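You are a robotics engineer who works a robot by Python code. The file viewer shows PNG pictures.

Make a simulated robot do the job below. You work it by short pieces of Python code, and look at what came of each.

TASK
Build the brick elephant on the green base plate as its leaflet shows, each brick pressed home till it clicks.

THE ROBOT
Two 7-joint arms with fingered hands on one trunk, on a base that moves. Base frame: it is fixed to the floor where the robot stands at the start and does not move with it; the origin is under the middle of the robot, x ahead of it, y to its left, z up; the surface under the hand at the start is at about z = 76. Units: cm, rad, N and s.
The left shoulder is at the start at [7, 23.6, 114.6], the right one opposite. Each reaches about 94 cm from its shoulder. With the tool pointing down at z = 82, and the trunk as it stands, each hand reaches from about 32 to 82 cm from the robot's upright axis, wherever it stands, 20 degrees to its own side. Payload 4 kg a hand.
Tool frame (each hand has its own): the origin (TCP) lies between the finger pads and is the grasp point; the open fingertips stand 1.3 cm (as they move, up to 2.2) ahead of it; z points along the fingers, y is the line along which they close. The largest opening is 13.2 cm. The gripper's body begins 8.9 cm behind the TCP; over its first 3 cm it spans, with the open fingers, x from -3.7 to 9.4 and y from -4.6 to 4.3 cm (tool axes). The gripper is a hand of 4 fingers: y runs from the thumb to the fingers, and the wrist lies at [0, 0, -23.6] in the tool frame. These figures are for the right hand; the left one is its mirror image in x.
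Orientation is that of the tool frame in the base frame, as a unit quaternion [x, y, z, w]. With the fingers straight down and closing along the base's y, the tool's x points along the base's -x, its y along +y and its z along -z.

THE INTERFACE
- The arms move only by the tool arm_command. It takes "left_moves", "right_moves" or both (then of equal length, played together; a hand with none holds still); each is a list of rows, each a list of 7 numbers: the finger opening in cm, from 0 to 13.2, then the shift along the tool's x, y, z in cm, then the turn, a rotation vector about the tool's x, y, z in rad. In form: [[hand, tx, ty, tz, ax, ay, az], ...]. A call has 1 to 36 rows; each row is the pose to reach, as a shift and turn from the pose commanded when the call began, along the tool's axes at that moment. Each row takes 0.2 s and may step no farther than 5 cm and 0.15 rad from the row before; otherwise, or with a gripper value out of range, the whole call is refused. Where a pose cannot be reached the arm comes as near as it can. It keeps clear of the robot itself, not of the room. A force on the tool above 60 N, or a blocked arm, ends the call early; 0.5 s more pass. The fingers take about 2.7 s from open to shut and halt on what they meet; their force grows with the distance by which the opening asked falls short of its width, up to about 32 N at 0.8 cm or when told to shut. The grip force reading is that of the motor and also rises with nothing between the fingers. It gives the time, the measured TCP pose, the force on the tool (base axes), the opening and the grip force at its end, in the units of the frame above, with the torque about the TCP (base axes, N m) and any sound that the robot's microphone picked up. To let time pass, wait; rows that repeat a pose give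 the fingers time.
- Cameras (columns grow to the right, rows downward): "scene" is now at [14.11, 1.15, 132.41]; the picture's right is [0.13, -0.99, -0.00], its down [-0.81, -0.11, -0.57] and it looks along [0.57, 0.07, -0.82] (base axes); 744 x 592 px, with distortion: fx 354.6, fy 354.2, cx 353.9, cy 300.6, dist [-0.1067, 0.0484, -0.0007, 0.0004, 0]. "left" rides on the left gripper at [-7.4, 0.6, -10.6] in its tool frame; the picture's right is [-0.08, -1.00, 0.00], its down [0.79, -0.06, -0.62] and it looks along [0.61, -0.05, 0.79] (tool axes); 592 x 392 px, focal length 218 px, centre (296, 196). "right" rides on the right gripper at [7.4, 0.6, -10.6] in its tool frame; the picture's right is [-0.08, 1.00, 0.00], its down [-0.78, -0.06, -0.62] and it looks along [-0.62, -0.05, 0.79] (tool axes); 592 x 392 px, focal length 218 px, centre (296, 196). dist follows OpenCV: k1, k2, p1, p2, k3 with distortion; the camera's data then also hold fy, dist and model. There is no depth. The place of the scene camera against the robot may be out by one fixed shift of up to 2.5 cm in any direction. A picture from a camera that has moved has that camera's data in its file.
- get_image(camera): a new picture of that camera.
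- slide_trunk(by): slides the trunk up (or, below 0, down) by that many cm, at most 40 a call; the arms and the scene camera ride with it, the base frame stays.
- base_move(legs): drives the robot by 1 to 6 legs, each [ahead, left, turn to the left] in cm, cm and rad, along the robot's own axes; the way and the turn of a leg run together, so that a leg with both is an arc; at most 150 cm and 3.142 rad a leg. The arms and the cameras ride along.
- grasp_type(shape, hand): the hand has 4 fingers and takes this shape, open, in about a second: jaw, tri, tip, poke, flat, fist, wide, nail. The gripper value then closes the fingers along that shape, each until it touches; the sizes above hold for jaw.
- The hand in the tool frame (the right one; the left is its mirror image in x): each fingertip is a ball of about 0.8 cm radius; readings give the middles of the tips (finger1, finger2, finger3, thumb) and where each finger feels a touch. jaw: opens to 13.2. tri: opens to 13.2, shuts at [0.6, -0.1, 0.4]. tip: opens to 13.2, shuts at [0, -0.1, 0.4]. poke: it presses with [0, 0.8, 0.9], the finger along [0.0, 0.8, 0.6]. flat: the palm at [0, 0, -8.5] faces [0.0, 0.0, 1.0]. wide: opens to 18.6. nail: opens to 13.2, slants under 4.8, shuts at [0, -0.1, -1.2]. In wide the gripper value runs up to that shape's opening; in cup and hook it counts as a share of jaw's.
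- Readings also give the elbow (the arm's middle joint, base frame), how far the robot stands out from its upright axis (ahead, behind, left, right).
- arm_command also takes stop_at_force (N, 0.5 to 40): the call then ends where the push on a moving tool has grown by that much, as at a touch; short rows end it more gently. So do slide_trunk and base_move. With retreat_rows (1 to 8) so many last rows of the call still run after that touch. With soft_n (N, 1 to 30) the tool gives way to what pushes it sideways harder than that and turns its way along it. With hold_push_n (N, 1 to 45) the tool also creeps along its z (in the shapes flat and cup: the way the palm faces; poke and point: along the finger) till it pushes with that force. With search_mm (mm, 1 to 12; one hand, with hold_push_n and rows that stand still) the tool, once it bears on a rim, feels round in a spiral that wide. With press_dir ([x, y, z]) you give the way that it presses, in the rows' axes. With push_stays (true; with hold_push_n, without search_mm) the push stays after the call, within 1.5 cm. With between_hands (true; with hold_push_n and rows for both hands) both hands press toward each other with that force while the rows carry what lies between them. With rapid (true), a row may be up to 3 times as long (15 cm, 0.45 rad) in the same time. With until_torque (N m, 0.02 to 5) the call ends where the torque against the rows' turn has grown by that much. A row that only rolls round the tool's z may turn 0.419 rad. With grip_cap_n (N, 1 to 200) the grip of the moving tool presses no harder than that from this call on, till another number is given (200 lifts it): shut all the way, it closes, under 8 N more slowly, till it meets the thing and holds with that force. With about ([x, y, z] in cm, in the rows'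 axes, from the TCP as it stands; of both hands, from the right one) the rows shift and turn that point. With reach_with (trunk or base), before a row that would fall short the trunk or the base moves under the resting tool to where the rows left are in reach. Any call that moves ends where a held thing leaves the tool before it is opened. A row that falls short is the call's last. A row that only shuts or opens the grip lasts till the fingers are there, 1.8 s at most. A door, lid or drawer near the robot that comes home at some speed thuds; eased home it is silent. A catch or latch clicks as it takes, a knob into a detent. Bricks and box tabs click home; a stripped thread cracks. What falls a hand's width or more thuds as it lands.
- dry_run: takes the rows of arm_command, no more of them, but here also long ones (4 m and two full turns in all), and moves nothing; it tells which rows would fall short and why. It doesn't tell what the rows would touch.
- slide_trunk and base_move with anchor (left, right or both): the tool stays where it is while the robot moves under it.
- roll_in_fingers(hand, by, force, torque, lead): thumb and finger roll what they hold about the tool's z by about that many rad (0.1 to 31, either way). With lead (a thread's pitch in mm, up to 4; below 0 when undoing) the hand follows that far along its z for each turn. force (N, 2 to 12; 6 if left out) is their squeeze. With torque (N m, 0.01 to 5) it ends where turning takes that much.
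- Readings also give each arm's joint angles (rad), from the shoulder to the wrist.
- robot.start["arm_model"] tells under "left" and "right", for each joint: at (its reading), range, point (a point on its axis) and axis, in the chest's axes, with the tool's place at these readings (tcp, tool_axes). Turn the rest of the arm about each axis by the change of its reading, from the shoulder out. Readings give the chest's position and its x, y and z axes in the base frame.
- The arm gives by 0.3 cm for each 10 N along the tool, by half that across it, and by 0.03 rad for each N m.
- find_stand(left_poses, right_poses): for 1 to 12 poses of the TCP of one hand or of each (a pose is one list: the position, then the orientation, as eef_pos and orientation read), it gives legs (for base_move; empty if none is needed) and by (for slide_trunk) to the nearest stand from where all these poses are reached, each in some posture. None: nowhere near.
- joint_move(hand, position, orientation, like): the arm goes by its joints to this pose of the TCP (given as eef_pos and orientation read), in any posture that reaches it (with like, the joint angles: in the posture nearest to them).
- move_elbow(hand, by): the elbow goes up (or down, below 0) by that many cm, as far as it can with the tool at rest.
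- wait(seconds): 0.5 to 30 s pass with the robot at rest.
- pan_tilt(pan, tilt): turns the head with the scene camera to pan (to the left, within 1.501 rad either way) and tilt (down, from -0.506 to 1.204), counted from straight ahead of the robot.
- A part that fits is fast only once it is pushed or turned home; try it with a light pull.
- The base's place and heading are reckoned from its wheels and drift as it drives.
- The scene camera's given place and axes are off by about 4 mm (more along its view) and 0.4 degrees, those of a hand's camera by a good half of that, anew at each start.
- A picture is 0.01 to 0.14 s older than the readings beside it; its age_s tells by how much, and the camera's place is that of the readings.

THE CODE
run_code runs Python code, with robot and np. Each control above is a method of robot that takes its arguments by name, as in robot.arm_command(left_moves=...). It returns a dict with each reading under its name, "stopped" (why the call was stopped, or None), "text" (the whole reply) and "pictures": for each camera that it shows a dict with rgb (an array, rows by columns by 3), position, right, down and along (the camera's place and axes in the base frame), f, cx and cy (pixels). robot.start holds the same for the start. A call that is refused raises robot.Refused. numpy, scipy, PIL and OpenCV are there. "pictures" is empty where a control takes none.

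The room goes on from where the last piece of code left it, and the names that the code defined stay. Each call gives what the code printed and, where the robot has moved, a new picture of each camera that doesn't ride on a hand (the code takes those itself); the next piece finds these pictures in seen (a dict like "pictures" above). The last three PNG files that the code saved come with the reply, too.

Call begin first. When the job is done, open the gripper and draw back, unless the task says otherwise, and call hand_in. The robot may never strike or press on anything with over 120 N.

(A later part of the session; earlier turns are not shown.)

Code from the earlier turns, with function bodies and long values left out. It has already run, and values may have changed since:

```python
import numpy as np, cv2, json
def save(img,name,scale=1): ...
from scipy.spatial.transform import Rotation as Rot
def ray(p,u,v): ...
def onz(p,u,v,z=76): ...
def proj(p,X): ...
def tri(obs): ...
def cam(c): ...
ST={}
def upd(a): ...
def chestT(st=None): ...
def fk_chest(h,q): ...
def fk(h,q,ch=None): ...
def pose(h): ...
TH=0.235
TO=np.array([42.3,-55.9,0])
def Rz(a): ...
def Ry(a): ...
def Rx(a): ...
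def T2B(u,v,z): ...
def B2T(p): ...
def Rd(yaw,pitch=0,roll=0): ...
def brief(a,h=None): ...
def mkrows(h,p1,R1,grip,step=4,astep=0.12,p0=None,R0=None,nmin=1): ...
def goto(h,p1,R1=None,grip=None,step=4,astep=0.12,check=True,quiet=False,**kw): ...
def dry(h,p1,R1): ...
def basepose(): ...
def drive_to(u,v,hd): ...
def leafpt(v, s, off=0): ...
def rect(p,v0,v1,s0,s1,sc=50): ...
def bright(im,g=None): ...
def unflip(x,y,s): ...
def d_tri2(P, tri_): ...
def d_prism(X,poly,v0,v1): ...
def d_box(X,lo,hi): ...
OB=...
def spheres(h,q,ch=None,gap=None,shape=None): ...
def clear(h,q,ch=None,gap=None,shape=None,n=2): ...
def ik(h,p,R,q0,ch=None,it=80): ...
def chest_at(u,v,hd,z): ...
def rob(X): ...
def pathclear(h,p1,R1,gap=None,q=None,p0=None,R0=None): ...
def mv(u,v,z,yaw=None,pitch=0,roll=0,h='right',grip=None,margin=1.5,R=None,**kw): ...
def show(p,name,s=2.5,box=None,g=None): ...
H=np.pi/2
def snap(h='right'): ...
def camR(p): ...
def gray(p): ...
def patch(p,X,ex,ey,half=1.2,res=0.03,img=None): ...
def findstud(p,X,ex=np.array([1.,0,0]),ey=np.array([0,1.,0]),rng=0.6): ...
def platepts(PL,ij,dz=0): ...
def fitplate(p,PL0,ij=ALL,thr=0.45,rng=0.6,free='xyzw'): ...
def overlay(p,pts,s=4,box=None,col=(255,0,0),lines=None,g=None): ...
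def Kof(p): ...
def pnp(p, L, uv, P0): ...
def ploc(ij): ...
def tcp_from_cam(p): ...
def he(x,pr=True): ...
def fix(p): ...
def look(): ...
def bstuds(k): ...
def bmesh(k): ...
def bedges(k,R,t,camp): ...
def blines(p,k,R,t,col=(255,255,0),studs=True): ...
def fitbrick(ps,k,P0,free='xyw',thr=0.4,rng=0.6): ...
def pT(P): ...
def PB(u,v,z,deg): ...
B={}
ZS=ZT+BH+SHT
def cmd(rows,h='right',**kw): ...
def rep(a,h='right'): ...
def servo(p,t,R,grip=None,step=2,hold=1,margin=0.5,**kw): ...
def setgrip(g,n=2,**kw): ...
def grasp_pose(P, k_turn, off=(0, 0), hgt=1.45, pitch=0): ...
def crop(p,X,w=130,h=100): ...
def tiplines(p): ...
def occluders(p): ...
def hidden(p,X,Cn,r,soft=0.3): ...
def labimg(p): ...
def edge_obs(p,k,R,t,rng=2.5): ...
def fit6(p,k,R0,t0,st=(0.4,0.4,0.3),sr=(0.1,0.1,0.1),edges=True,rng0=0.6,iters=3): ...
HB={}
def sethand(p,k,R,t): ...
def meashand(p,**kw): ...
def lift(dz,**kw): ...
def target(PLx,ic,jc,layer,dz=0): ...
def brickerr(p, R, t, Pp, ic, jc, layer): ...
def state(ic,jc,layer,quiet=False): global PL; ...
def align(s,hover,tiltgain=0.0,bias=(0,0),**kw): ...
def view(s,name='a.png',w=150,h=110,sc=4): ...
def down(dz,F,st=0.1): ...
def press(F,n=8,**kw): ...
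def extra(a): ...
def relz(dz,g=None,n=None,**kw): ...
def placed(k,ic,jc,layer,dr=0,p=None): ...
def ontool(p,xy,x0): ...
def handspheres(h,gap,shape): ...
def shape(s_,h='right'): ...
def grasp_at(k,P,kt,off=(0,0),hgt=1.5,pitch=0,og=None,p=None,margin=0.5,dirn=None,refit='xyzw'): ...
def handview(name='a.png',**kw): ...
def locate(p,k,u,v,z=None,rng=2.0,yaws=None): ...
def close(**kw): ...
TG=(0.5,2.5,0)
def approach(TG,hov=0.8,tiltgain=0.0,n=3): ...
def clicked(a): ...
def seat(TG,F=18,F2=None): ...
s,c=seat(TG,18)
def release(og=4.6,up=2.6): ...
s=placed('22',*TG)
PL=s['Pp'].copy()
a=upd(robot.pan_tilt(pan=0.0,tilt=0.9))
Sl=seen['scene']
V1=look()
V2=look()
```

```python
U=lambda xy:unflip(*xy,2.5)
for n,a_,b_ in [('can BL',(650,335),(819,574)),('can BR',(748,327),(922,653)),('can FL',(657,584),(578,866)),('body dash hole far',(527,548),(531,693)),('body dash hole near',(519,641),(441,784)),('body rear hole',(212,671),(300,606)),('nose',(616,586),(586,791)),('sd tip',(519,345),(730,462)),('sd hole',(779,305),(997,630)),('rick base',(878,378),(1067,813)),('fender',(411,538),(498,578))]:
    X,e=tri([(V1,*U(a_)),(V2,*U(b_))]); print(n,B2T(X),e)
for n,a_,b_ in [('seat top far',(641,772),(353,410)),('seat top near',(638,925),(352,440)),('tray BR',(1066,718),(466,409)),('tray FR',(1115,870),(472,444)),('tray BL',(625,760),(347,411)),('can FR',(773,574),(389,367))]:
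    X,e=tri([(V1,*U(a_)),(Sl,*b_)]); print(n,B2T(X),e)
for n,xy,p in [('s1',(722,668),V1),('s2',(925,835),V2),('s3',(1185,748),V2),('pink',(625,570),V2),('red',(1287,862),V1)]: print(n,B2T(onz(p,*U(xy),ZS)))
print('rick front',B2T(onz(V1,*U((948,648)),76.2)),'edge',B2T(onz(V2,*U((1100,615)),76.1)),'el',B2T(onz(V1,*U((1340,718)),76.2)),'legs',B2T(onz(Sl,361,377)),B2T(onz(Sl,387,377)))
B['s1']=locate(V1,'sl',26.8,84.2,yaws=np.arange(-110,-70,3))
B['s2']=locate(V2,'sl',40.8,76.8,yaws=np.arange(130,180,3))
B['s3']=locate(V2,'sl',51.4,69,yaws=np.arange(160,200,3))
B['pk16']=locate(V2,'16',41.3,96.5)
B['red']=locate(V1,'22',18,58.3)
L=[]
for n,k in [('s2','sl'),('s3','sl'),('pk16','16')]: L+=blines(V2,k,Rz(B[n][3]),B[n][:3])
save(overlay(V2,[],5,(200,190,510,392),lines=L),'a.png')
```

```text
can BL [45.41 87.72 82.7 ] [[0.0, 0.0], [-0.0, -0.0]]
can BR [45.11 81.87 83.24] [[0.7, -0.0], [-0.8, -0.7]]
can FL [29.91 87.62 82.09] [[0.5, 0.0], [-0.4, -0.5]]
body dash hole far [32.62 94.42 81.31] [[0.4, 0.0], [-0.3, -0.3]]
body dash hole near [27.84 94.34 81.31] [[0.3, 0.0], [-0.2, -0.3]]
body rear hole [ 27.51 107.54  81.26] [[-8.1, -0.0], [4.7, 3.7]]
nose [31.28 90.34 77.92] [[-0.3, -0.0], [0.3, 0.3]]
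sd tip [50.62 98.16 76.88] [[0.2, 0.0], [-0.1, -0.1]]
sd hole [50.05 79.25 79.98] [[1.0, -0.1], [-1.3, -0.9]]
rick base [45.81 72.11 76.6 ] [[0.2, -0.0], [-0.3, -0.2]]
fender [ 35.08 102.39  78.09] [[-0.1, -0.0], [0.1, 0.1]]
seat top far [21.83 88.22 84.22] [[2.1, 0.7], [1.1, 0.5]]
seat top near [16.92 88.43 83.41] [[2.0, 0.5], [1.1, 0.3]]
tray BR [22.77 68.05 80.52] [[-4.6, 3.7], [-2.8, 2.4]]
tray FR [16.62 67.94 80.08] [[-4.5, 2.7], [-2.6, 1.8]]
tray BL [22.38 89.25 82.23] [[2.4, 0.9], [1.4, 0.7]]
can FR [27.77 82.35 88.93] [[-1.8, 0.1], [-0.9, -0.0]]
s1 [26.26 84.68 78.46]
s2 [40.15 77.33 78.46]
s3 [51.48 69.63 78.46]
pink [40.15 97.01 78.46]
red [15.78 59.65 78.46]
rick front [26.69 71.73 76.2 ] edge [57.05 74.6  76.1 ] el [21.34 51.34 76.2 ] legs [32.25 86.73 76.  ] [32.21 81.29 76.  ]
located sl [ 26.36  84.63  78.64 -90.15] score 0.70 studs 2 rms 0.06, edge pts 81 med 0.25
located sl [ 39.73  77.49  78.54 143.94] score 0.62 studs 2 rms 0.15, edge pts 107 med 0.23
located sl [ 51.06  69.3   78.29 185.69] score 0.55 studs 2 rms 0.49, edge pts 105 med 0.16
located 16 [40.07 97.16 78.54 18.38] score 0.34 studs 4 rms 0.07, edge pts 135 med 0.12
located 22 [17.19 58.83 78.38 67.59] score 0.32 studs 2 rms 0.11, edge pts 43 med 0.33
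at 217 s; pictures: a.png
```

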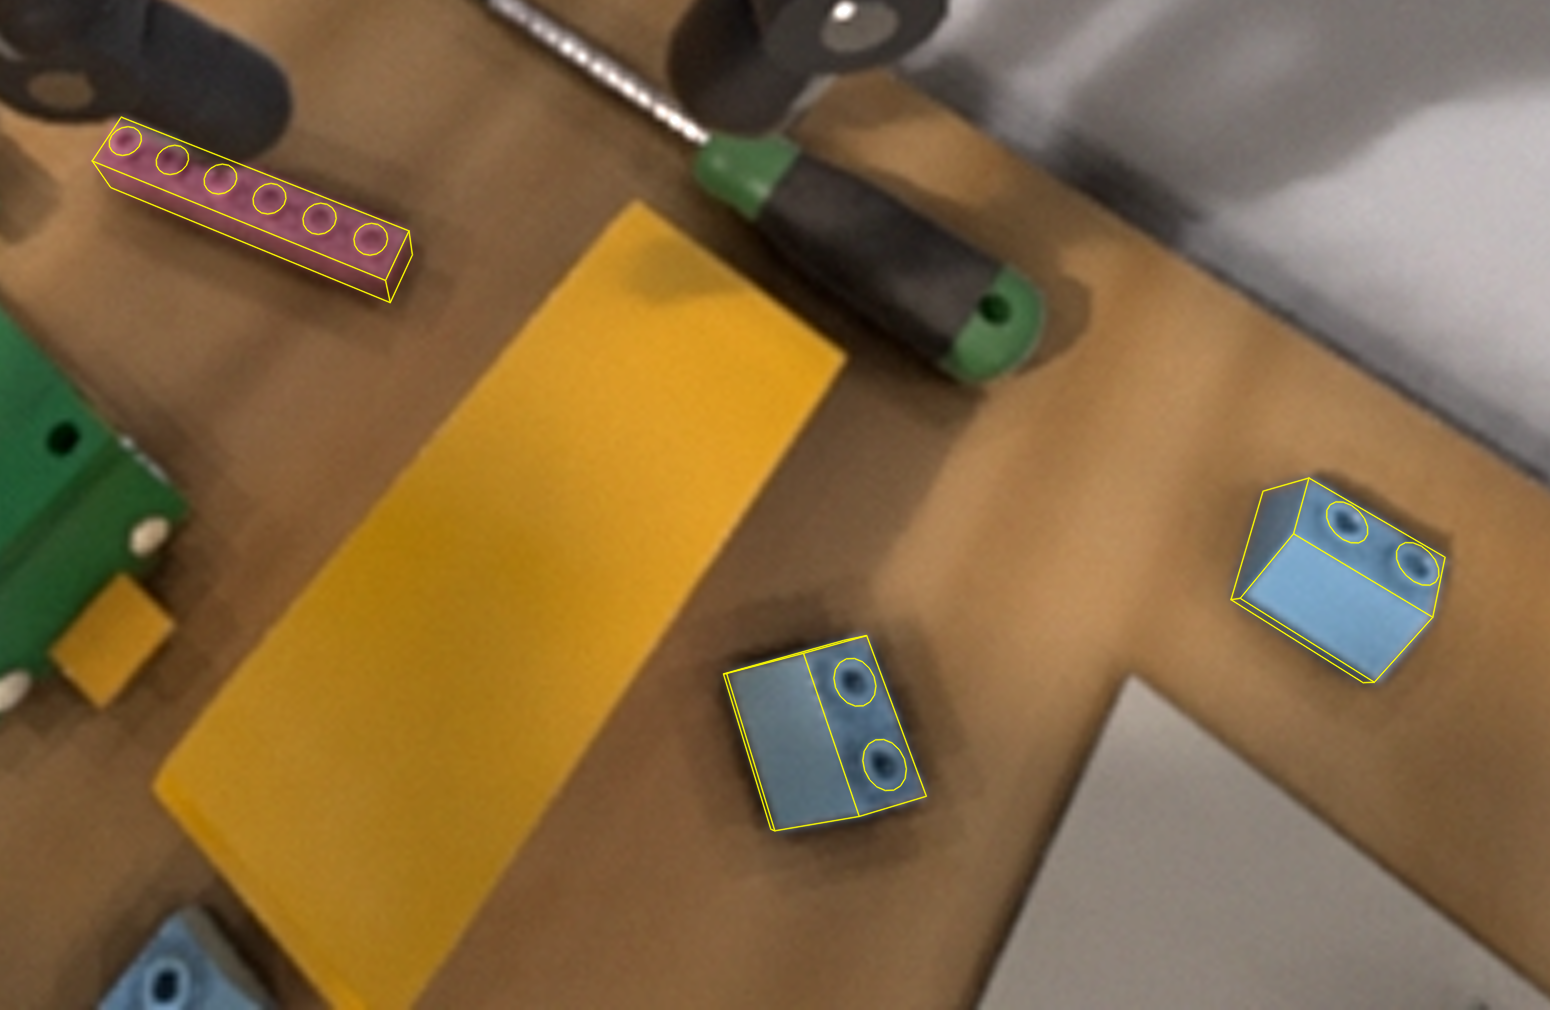

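```python
def reloc(du,dv,keep=()):
    global TO,PL
    d=Rz(TH)@[du,dv,0]; TO=TO+d; PL=PL+np.r_[d,0]
    for n in B:
        if n not in keep: B[n]=B[n]+np.r_[d,0]
reloc(-0.5,0.6,keep=('s1','s2','s3','pk16','red'))
for n in B: print(n,pT(B[n]))
OB['canopy']=lambda X:d_prism(X,[(30.3,76),(46.1,76),(46.1,83.3),(30.3,82.4)],81.2,87.3)
OB['body']=lambda X:np.minimum(np.minimum(d_box(X,[27.2,91.3,76],[34.2,109,82]),d_box(X,[29.3,89.6,76],[32,92,78.2])),d_box(X,[25,101,76],[36,107,78.4]))
OB['tray']=lambda X:np.minimum(np.minimum(d_box(X,[15.5,67,76],[23,89,77.3]),d_box(X,[16.5,84.5,76],[22.4,88.3,82])),d_box(X,[17,69,76],[21.8,83,80.5]))
OB['driver']=lambda X:np.minimum(d_box(X,[48.8,77.3,76],[52.4,88,79.7]),d_box(X,[50,88,76],[51.8,98,78]))
mv(27,84,93,np.pi*0.75); 
mv(26.8,84.5,86,np.pi,grip=2.2)
p=look(); B['s1']=locate(p,'sl',*pT(B['s1'])[:2],rng=1,yaws=np.arange(-110,-70,3))
save(overlay(p,[],3,(60,60,560,392),lines=blines(p,'sl',Rz(B['s1'][3]),B['s1'][:3])),'a.png'); V3=p
```

```text
b22a [29.83 14.64 78.57 -6.72]
b23 [49.79 10.11 78.36 12.54]
b22b [ 53.6   26.9   78.46 -20.  ]
org [51.76 35.13 78.88 15.57]
s1 [ 26.86  84.03  78.64 -90.15]
s2 [ 40.23  76.89  78.54 143.94]
s3 [ 51.56  68.7   78.29 185.69]
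pk16 [40.57 96.56 78.54 18.38]
red [17.69 58.23 78.38 67.59]
at [26.91 83.92 93.04] err 0.13 0.006 F [0.1, 0.4, 0.3] gap 4.56 gf 0.0 clr (8.8, 'rickcard', 'hand') q [ 2.15  0.13 -2.27  2.07 -0.78  0.25 -0.52]
at [26.81 84.44 86.07] err 0.09 0.007 F [0.6, -0.2, -0.2] gap 2.14 gf 0.0 clr (3.7, 'rickcard', 'hand') q [ 1.95  0.1  -2.27  1.99 -0.84  0.1  -1.36]
located sl [ 26.8   83.9   78.61 -90.85] score 0.64 studs 2 rms 0.23, edge pts 87 med 0.15
at 222 s; pictures: scene, a.png
```

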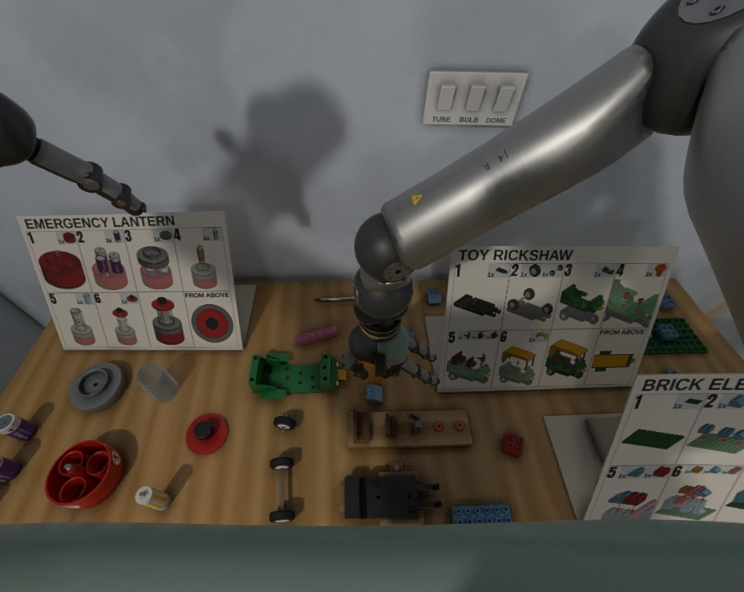

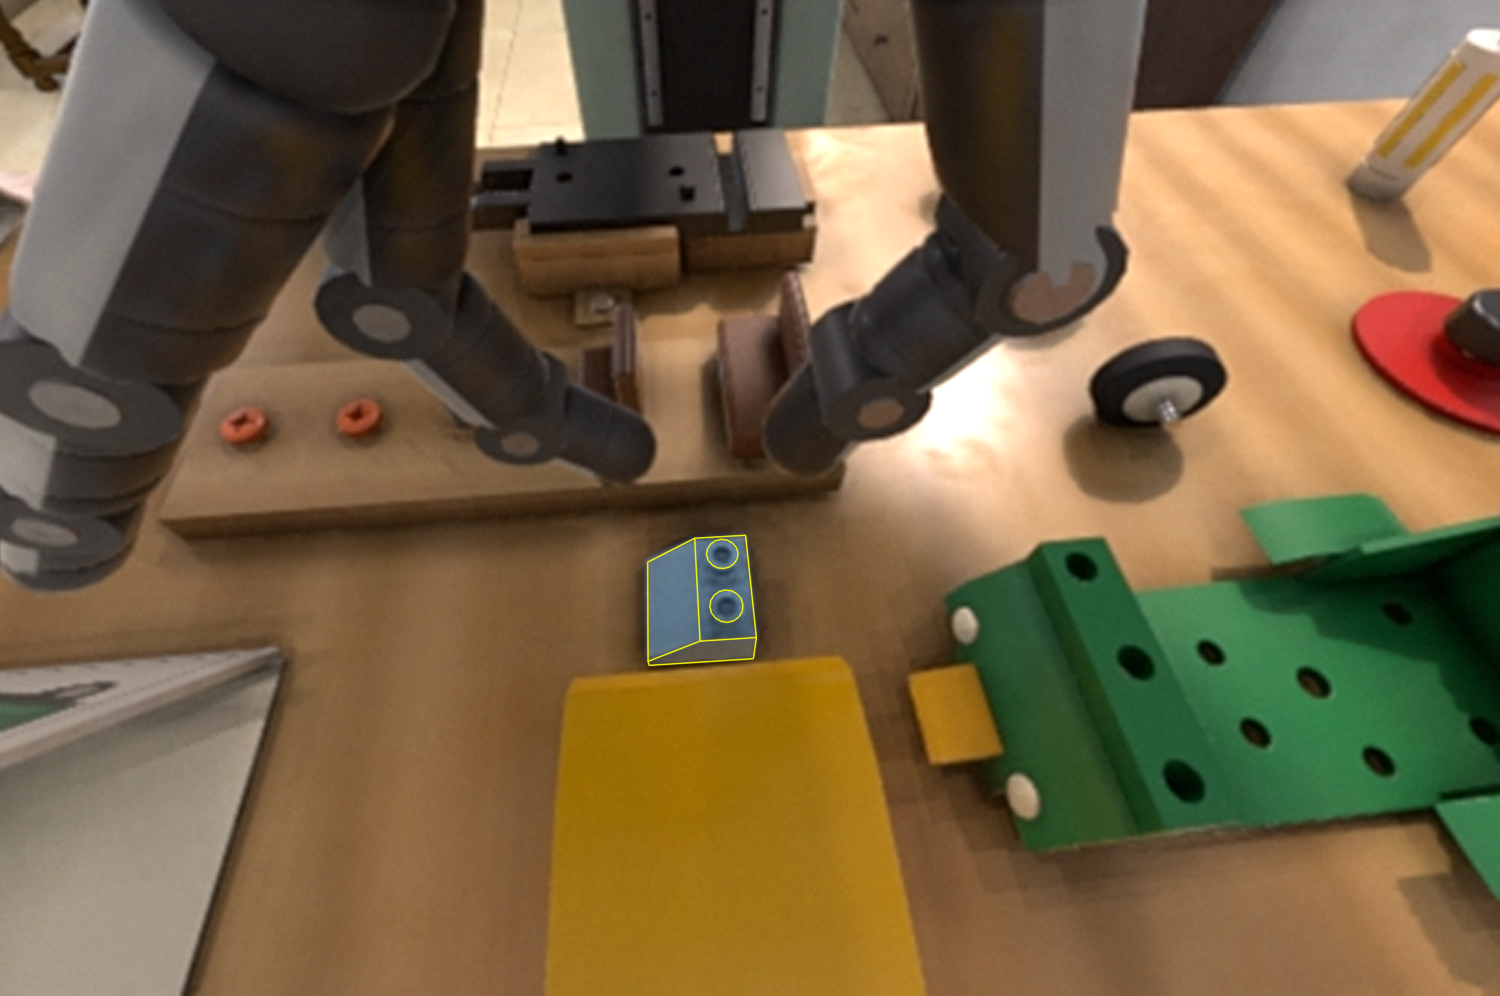

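```python
U3=lambda xy:unflip(xy[0]+180,xy[1]+180,3)
for n,a_,b_ in [('tray top BR',(1066,718),(160,518)),('tray top BL',(625,760),(845,465)),('can FL',(657,584),(843,657)),('can FR',(773,574),(571,680)),('seat top',(641,772),(803,335)),('seat top2',(638,925),(790,273)),('sm seat',(772,785),(625,370)),('screw',(975,802),(358,415)),('nose',(616,625),(908,672)),('dash',(503,660),(1103,539))]:
    X,e=tri([(V1,*U(a_)),(V3,*U3(b_))]); print(n,B2T(X),e)
print('tray bottom',B2T(onz(V3,*U3((185,538)),76.1)),B2T(onz(V3,*U3((838,488)),76.1)),'card',B2T(onz(V3,*U3((283,652)),76.2)))
```

```text
tray top BR [22.99 66.63 77.91] [[-0.1, 0.1], [-0.2, 0.0]]
tray top BL [22.87 89.16 78.02] [[0.1, 0.0], [0.2, -0.0]]
can FL [30.34 86.93 82.28] [[-0.1, -0.0], [-0.2, -0.0]]
can FR [30.39 81.19 82.38] [[-0.5, 0.1], [-1.1, 0.2]]
seat top [22.24 87.36 83.82] [[-1.2, -0.0], [-1.5, 0.1]]
seat top2 [16.98 87.92 81.47] [[-0.2, -0.0], [-0.2, 0.0]]
sm seat [21.33 82.22 81.82] [[-0.4, 0.1], [-0.5, 0.0]]
screw [19.78 72.54 78.59] [[-0.6, 0.3], [-0.8, 0.1]]
nose [29.59 89.69 77.76] [[-0.6, -0.1], [-1.1, -0.1]]
dash [27.56 94.48 81.07] [[0.1, 0.1], [0.3, 0.0]]
tray bottom [22.77 66.19 76.1 ] [22.63 89.27 76.1 ] card [27.09 70.97 76.2 ]
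at 222 s; pictures: none, as the robot has not moved
```

```python
OB['tray']=lambda X:np.minimum(np.minimum(d_box(X,[15.5,66.3,76],[22.9,89.2,78]),d_box(X,[16.5,84.5,76],[22.3,88.3,83])),d_box(X,[17,74.5,76],[21.6,82.6,81.8]))
OB['body']=lambda X:np.minimum(np.minimum(d_box(X,[27.4,91.3,76],[34.2,109,81.5]),d_box(X,[29.5,89.6,76],[32,92,78])),d_box(X,[25,101,76],[36,107,78.4]))
P=B['s1']
t,R=grasp_pose(P,3,off=(-0.8,0),hgt=1.92+0.87); print(np.degrees(Rot.from_matrix(R@Rd(TH).T).as_rotvec()[2]))
u,v,z=B2T(t); mv(u,v,82,R=R,margin=0.8,stop_at_force=3)
p=look(); P=locate(p,'sl',*pT(P)[:2],rng=0.6,yaws=np.arange(-100,-80,3))
p,Rb,tb=grasp_at('sl',P,3,off=(-0.8,0),hgt=1.92+0.87,og=1.8,p=p)
save(overlay(p,[],7,crop(p,tb,90,70),lines=blines(p,'sl',Rb,tb)+tiplines(p)),'a.png')
```

```text
179.14612814662772
at [26.8  84.58 81.95] err 0.07 0.004 F [-1.0, 0.0, 0.0] gap 2.17 gf 0.1 clr (2.2, 'tray', 'hand') q [ 1.82  0.11 -2.26  1.92 -0.87  0.02 -1.4 ]
located sl [ 26.81  83.97  78.58 -90.8 ] score 0.65 studs 2 rms 0.33, edge pts 83 med 0.21
at [26.94 84.79 80.87] F [0.1, -0.4, -0.2] M [-0.03, -0.01, 0.01] gap 1.84 gf 0.0 
brick [ 26.82  84.01  78.62 -90.41] studs 2 rms 0.27, edge pts 59 med 0.22
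at [26.95 84.78 79.39] F [0.1, 0.0, -0.2] M [-0.01, 0.01, -0.02] gap 1.83 gf 0.1 
pinch point in brick frame [-0.86 -0.07  2.72] studs 2 rms 0.12, edge pts 36 med 0.18
at 226 s; pictures: scene, a.png
```

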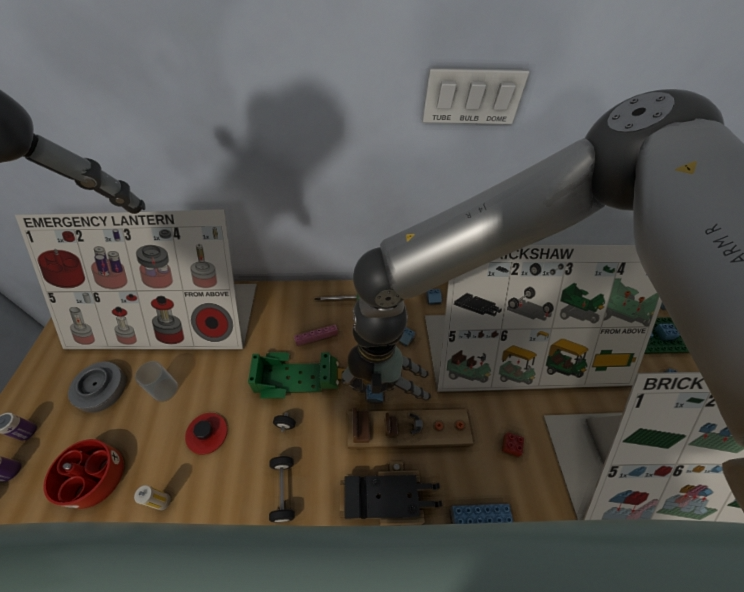

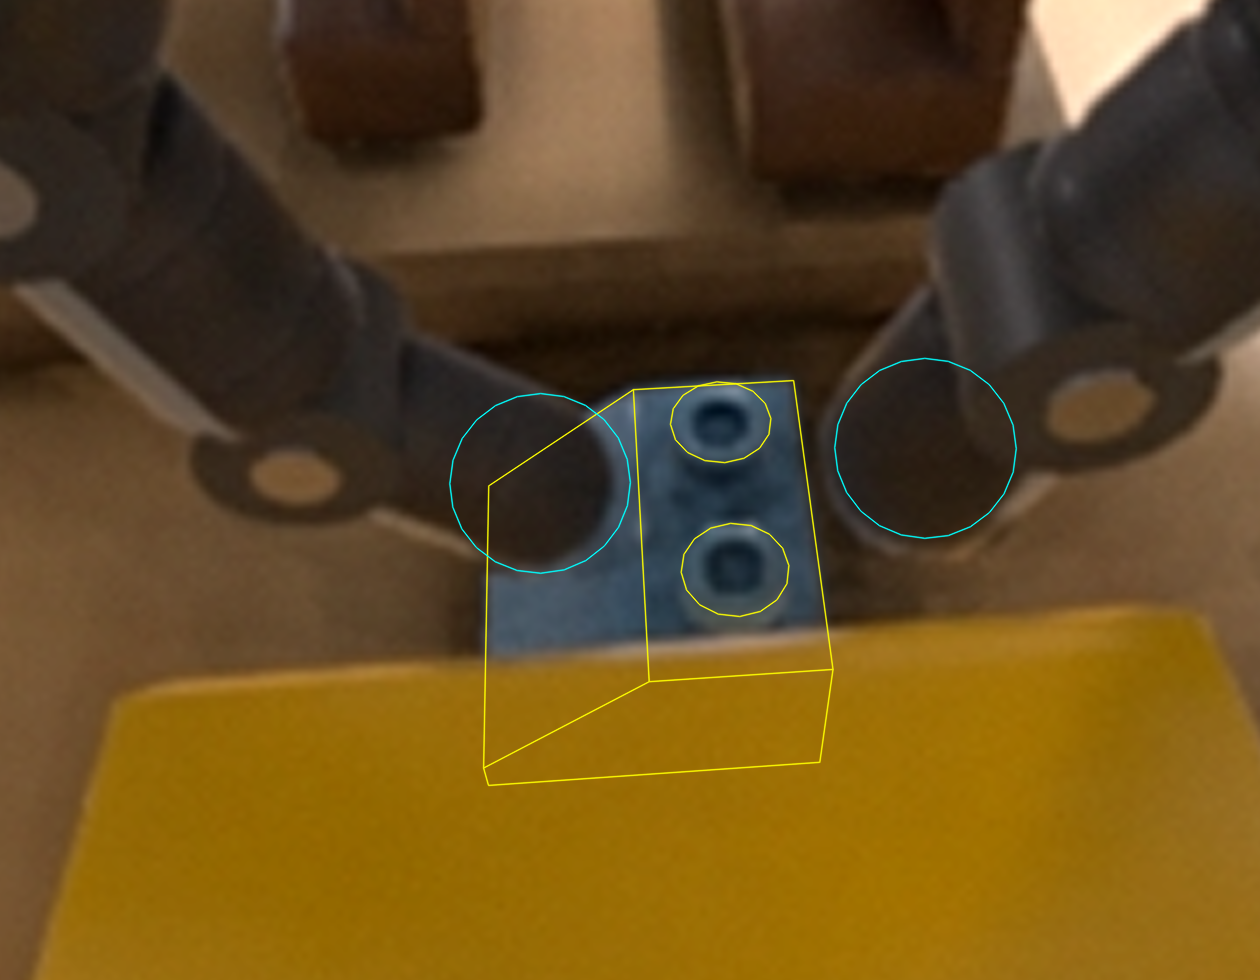

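```python
a=close(grip_cap_n=8)
def studs_in_hand(p):
    R=p['tR']@HB['R']; t=p['tp']+p['tR']@HB['t']; return overlay(p,[],6,(220,140,380,260),lines=blines(p,HB['k'],R,t))
ims=[studs_in_hand(look())]
a=relz(0.45,n=3); print(a.get('right_touch')); ims.append(studs_in_hand(look()))
a=upd(robot.wait(seconds=4)); rep(a); print(a.get('right_touch'),a['right_fingertips']); ims.append(studs_in_hand(look()))
save(np.hstack(ims),'a.png',0.65)
```

```text
at [26.98 84.79 79.38] F [-0.1, 0.0, 0.2] M [0.01, 0.0, 0.0] gap 0.0 gf 6.1 
at [26.96 84.8  79.39] F [-0.2, -0.1, 0.1] M [0.0, 0.01, 0.02] gap 0.0 gf 5.0 
at [26.97 84.78 79.39] F [0.2, 0.1, 0.1] M [0.0, 0.01, 0.0] gap 0.0 gf 6.6 
  touch None tips [[2.31, 9.0, -0.23], [-0.05, 0.64, 0.46], [-2.26, 8.08, 0.31], [-0.06, -0.59, 0.3]]
at [27.   84.7  79.82] F [-0.2, 0.1, 0.4] M [-0.01, -0.04, 0.0] gap 0.0 gf 8.0 
None
at [27.   84.69 79.81] F [0.0, 0.3, 0.6] M [0.01, 0.03, -0.02] gap 0.0 gf 7.7 
None [[2.25, 7.67, 0.44], [-0.05, 0.64, 0.46], [-2.32, 7.82, 0.26], [-0.06, -0.59, 0.3]]
at 234 s; pictures: scene, a.png
```

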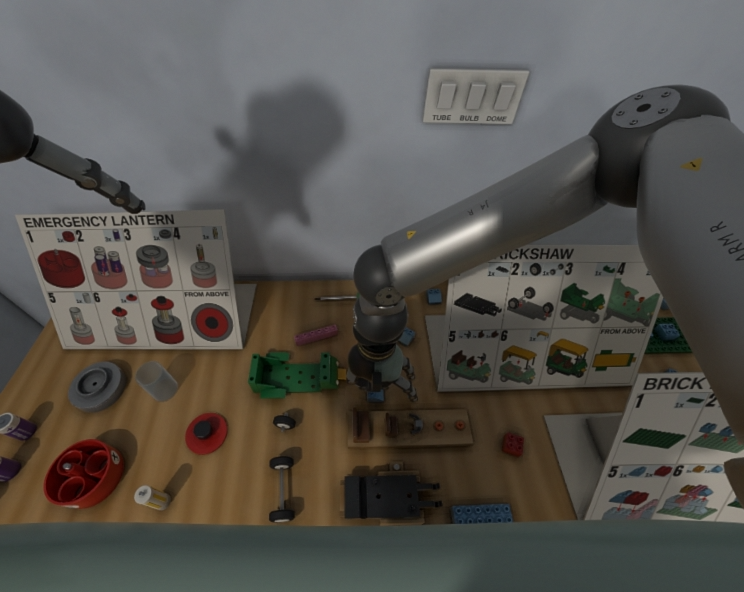

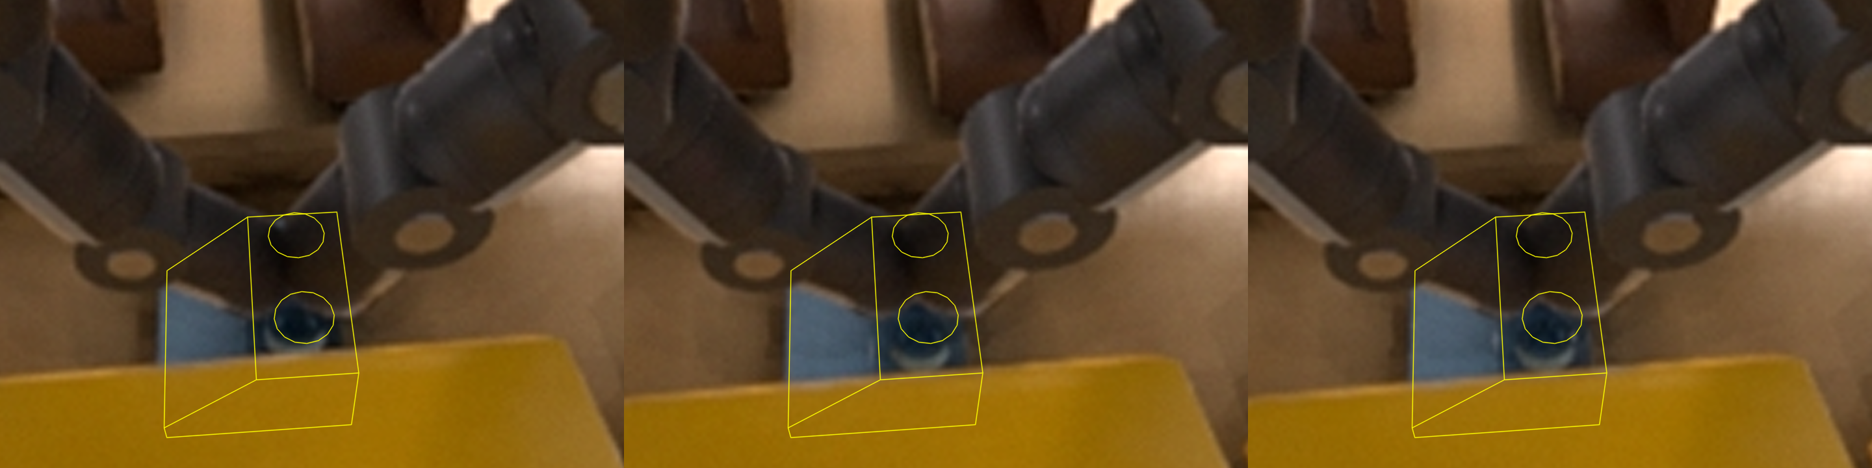

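```python
relz(1.5); setgrip(4.4,grip_cap_n=200); print(ST['right_fingertips'])
mv(27,84,92,np.pi,margin=0.8)
mv(36,86,93,H)
mv(48,80,88,np.radians(6))
mv(50.5,76,83.5,np.radians(6),margin=1)
mv(51,70,82.3,np.radians(6),margin=0.8,step=2,stop_at_force=3)
p=look(); B['s3']=locate(p,'sl',*pT(B['s3'])[:2],rng=1,yaws=np.arange(170,200,3))
save(overlay(p,[],2.5,lines=blines(p,'sl',Rz(B['s3'][3]),B['s3'][:3])),'a.png'); V4=p
```

```text
at [26.98 84.73 81.34] F [0.2, 0.5, -0.3] M [0.0, -0.01, 0.0] gap 0.0 gf 8.3 
at [26.99 84.74 81.35] F [0.2, -0.1, -0.6] M [0.0, 0.03, 0.0] gap 4.32 gf 0.1 
[[2.27, 10.2, -1.18], [0.03, 2.93, 0.48], [-2.3, 10.17, -1.15], [0.01, -3.08, 0.33]]
at [26.96 84.14 91.94] err 0.16 0.010 F [-0.6, -0.2, -0.4] gap 4.32 gf 0.1 clr (2.4, 'canopy', 'hand') q [ 1.95  0.22 -2.07  2.03 -1.05  0.16 -1.4 ]
at [36.   85.97 92.91] err 0.09 0.005 F [0.4, 0.3, 0.8] gap 4.32 gf 0.1 clr (6.0, 'rickcard', 'hand') q [ 1.81  0.2  -1.92  1.65 -1.25  0.2  -0.13]
at [48.17 80.06 88.02] err 0.18 0.006 F [-0.5, 0.0, 0.3] gap 4.32 gf 0.0 clr (3.7, 'canopy', 'hand') q [ 1.66  0.14 -1.99  1.09 -1.24  0.26  0.87]
Traceback (most recent call last):
  File "code51", line 6, in <module>
    mv(50.5,76,83.5,np.radians(6),margin=1)
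    ~~^^^^^^^^^^^^^^^^^^^^^^^^^^^^^^^^^^^^^
  File "code18", line 19, in mv
    if w[0]<margin: raise RuntimeError(f'clearance {w} ik {we}')
                    ^^^^^^^^^^^^^^^^^^^^^^^^^^^^^^^^^^^^^^^^^^^^
RuntimeError: clearance (0.8, 'canopy', 'hand', 1.0) ik 0.0
at 244 s; pictures: scene
```

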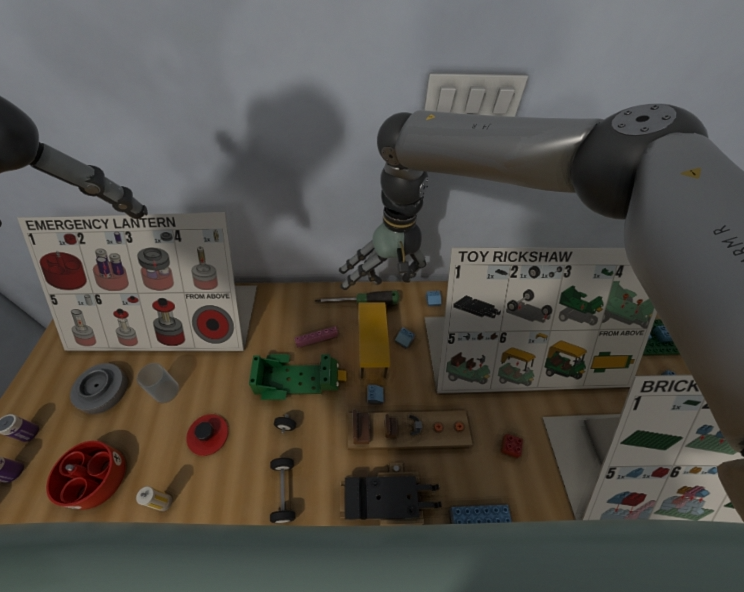

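```python
mv(51.2,77,87,0,margin=1)
mv(51.4,74.5,84.2,0,margin=1)
mv(51.4,69,82.5,np.radians(3),margin=0.8,step=2,stop_at_force=3)
p=look(); B['s3']=locate(p,'sl',*pT(B['s3'])[:2],rng=1,yaws=np.arange(170,200,3))
save(overlay(p,[],2.5,lines=blines(p,'sl',Rz(B['s3'][3]),B['s3'][:3])),'a.png'); V4=p
```

```text
at [51.1  76.93 87.17] err 0.21 0.008 F [-0.1, 0.3, 0.3] gap 4.32 gf 0.1 clr (1.8, 'wall', 'hand') q [ 1.63  0.12 -2.02  0.92 -1.24  0.31  0.83]
at [51.28 74.46 84.1 ] err 0.16 0.005 F [0.3, 0.3, 0.2] gap 4.32 gf 0.1 clr (1.6, 'wall', 'hand') q [ 1.58  0.15 -2.05  0.89 -1.2   0.3   0.79]
at [51.52 69.   82.46] err 0.13 0.008 F [0.4, 0.7, 0.4] gap 4.32 gf 0.0 clr (1.6, 'wall', 'hand') q [ 1.56  0.25 -2.07  0.92 -1.15  0.29  0.67]
located sl [ 51.54  68.65  78.45 184.52] score 0.68 studs 2 rms 0.46, edge pts 88 med 0.19
at 248 s; pictures: scene, a.png
```

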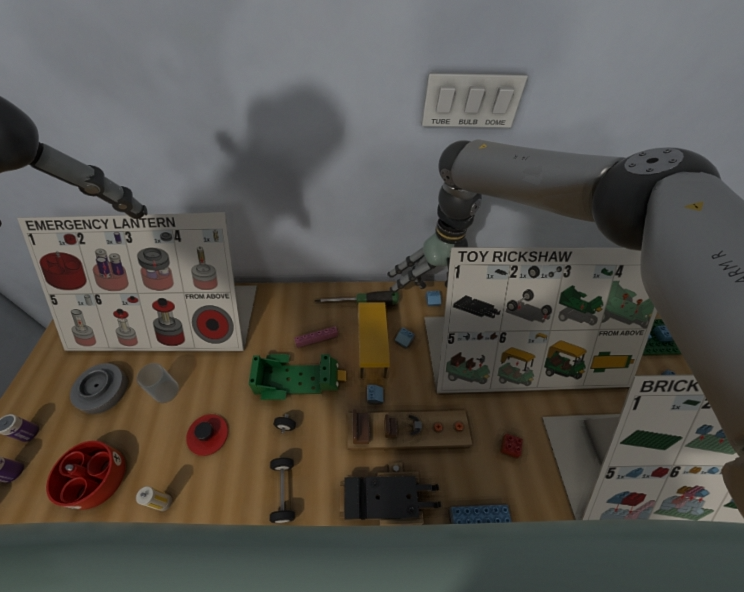

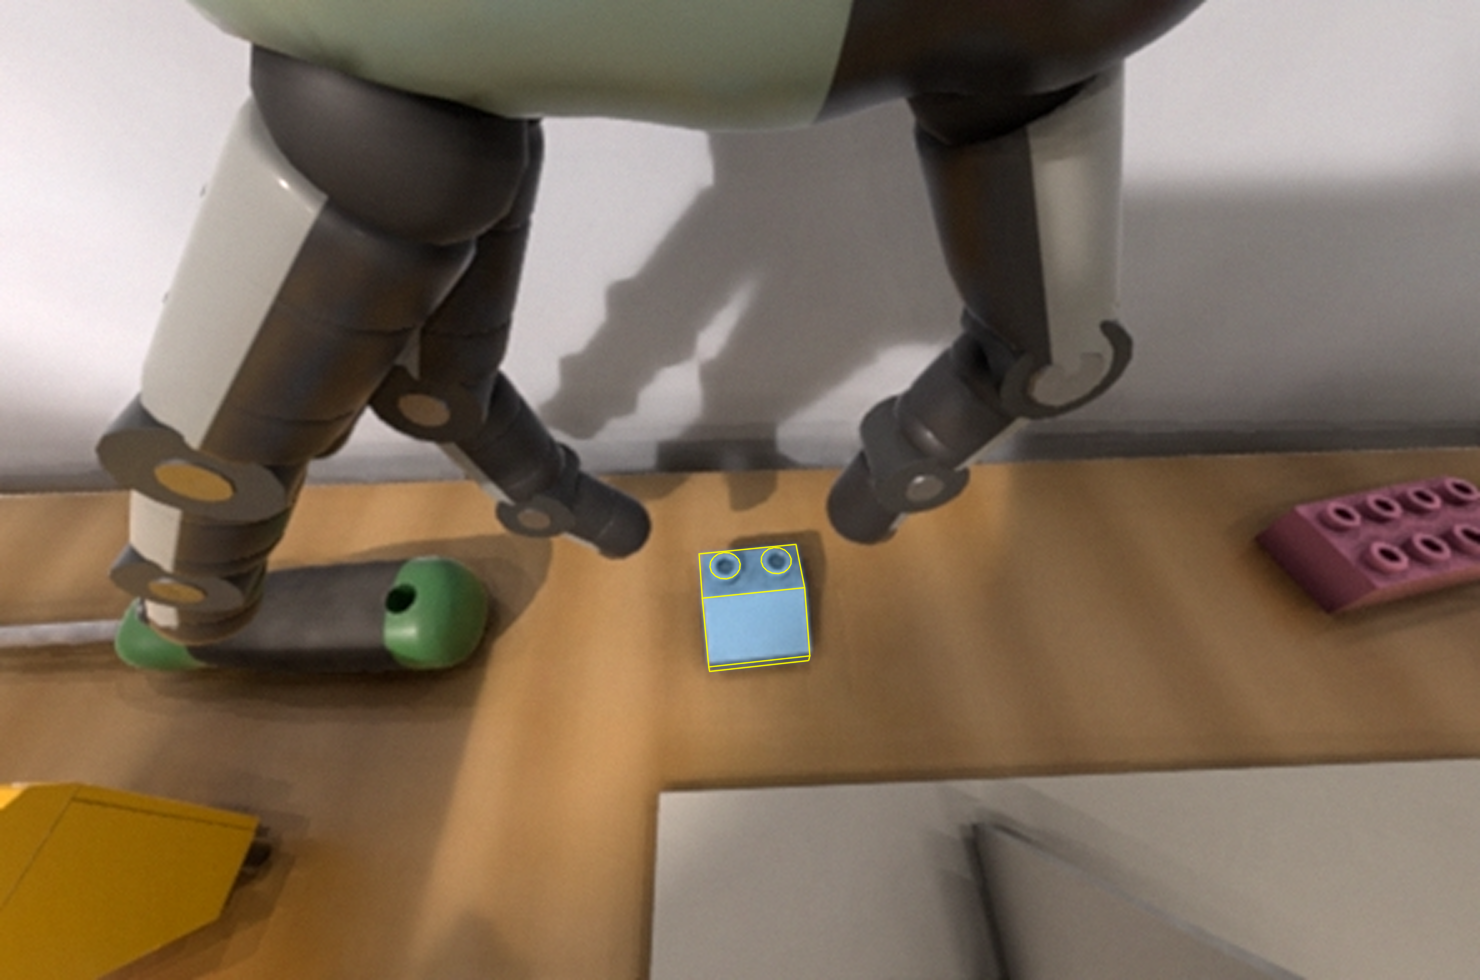

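```python
for n,xy,z in [('end',(488,610),77.6),('far',(437,557),77.9),('near',(437,668),77.4),('gus',(975,825),76.3),('base',(659,794),76.2),('edge',(760,470),76.1)]: print(n,B2T(onz(V4,*U(xy),z)))
X,e=tri([(V4,*U((401,598))),(V2,*U((997,630)))]); print('hole',B2T(X),e)
OB['driver']=lambda X:np.minimum(d_box(X,[49,77.0,76],[52.4,88,79.4]),d_box(X,[50,88,76],[51.8,98,78]))
P=B['s3']; t,R=grasp_pose(P,2,off=(-0.25,3.1),hgt=1.3)
print(B2T(t),pathclear('right',t,R,10.2)[:2])
a=servo(V4,t+[0,0,2.6],R,grip=10.2,step=1,hold=6,stop_at_force=3,margin=0.4)
p=look(); P=locate(p,'sl',*pT(P)[:2],rng=0.6,yaws=np.arange(175,195,3))
save(overlay(p,[],2.5,lines=blines(p,'sl',Rz(P[3]),P[:3])+tiplines(p)),'a.png')
```

```text
end [51.42 76.93 77.6 ]
far [53.22 78.94 77.9 ]
near [49.7  78.06 77.4 ]
gus [45.43 63.04 76.3 ]
base [46.41 71.46 76.2 ]
edge [58.04 68.07 76.1 ]
hole [51.04 78.7  79.19] [[0.0, -0.6], [-0.2, 0.3]]
[52.03 65.66 77.77] ((0.2, 'driver', 'hand', 0.67), 0.0)
at [52.14 65.61 80.28] F [0.5, 0.3, -0.1] M [0.01, 0.03, -0.02] gap 10.21 gf 0.1 
located sl [ 51.52  68.59  78.45 184.08] score 0.70 studs 2 rms 0.41, edge pts 107 med 0.23
at 251 s; pictures: scene, a.png
```

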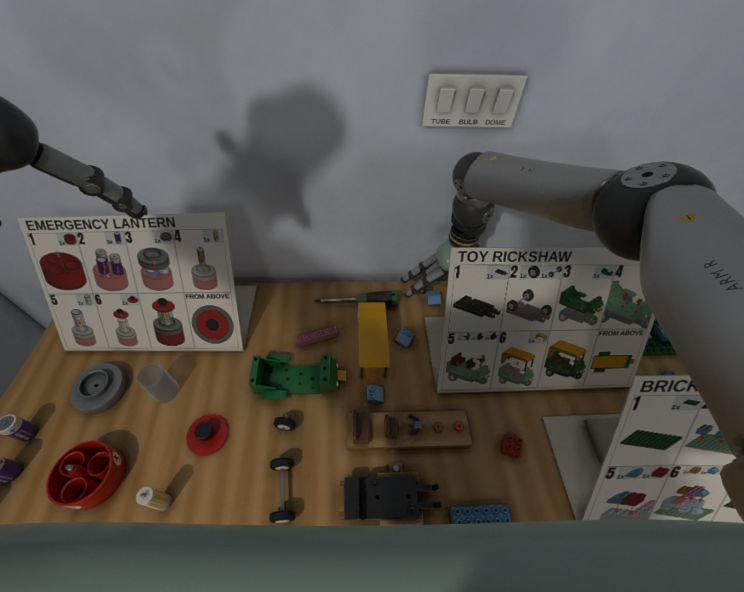

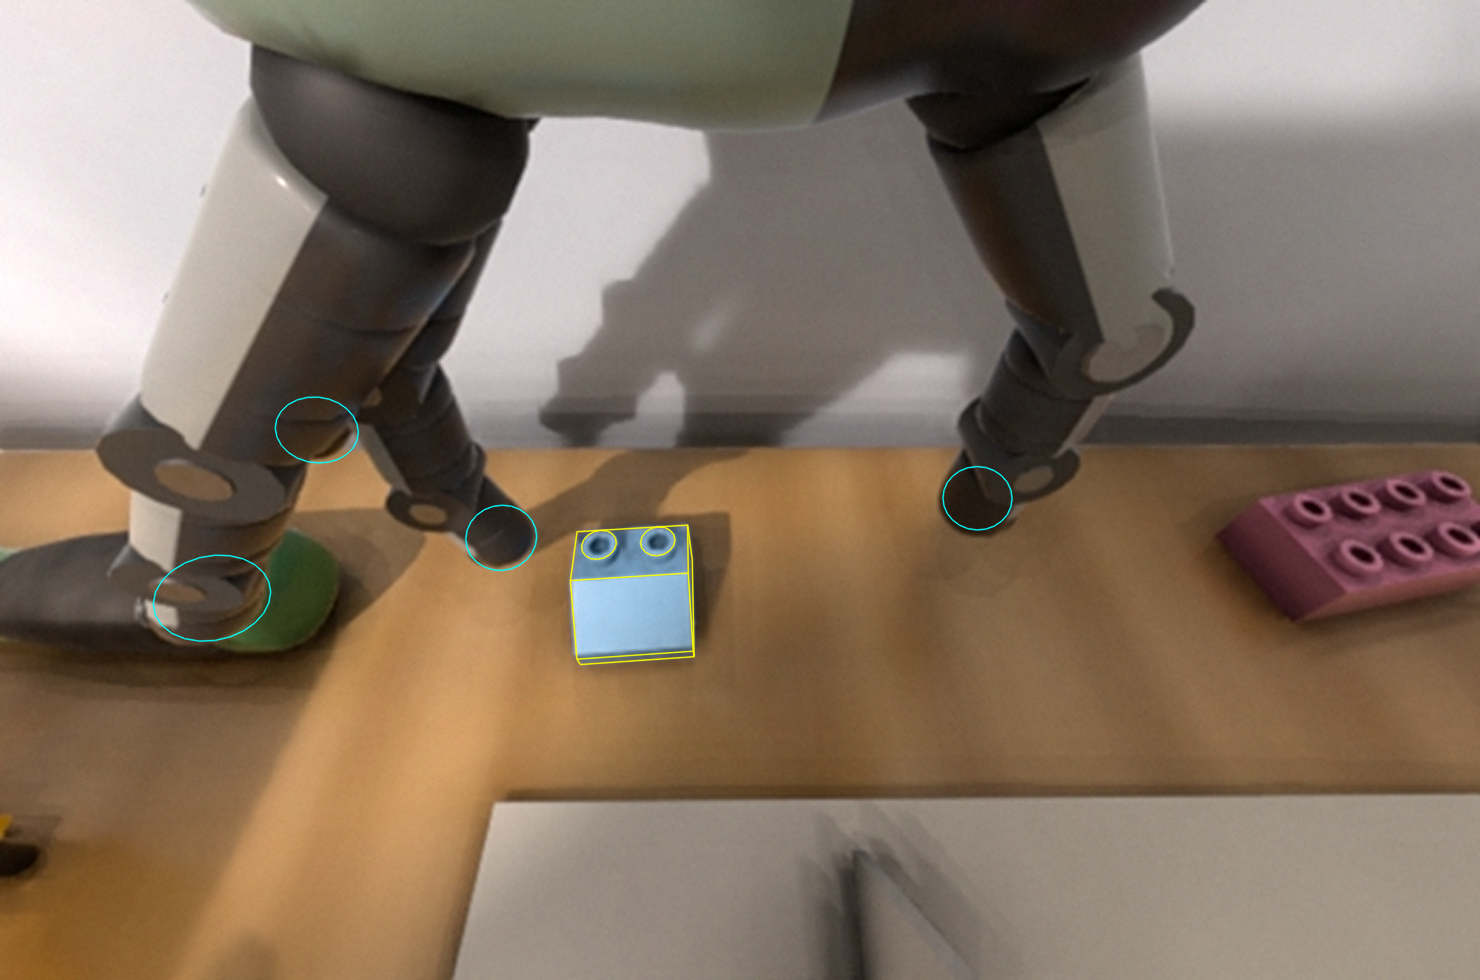

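```python
def d_caps(X,A,Bb,r):
    A=np.array(A,float);e=np.array(Bb)-A;t=np.clip((X-A)@e/(e@e),0,1); return np.linalg.norm(X-A-t[:,None]*e,axis=1)-r
OB['driver']=lambda X:np.minimum(d_caps(X,[51.3,78.4,77.7],[51.2,87,77.5],1.85),d_box(X,[50,88,76],[51.8,98,78]))
OB['rickgus']=lambda X:np.minimum(d_prism(X,[(27.4,76),(45.3,76),(39,97)],38,39),d_prism(X,[(27.4,76),(45.5,76),(39,97)],62.2,63.4))
t,R=grasp_pose(P,2,off=(-0.25,3.05),hgt=1.25)
a=servo(p,t,R,step=0.6,stop_at_force=3,margin=0.4)
assert not a['stopped']
ims=[]
for g in (8.2,6.6,5.0):
    setgrip(g); p=look(); u,v=pT(P)[:2]; P=locate(p,'sl',u,v-0.7,rng=1.0,yaws=np.arange(160,210,3))
    rel=Rz(P[3]).T@(p['tp']+p['tR']@p['tips'][1]-P[:3]); print('finger in brick frame',rel)
    ims.append(overlay(p,[],4,(170,150,410,290),lines=blines(p,'sl',Rz(P[3]),P[:3])))
    if abs(pT(P)[3]-184)>12: break
save(np.vstack(ims),'a.png')
```

```text
at [51.94 65.81 77.61] F [-0.4, 0.2, -0.4] M [0.0, 0.01, 0.01] gap 10.21 gf 0.1 
at [51.95 65.81 77.61] F [0.9, -1.0, 0.9] M [-0.01, -0.01, -0.01] gap 8.17 gf 0.1 
located sl [ 51.38  67.81  78.49 183.94] score 0.58 studs 2 rms 0.50, edge pts 93 med 0.22
finger in brick frame [-0.42 -2.56 -1.27]
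at [51.95 65.81 77.61] F [0.5, 0.5, 0.2] M [0.02, 0.01, -0.02] gap 6.58 gf 0.0 
located sl [ 51.46  67.08  78.45 184.05] score 0.66 studs 2 rms 0.52, edge pts 70 med 0.28
finger in brick frame [-0.33 -2.55 -1.29]
at [51.95 65.81 77.61] F [0.9, -0.1, -0.6] M [0.01, -0.01, 0.0] gap 4.98 gf 0.0 
located sl [ 51.51  66.23  78.46 184.2 ] score 0.69 studs 2 rms 0.50, edge pts 69 med 0.30
finger in brick frame [-0.31 -2.65 -1.32]
at 257 s; pictures: scene, a.png
```

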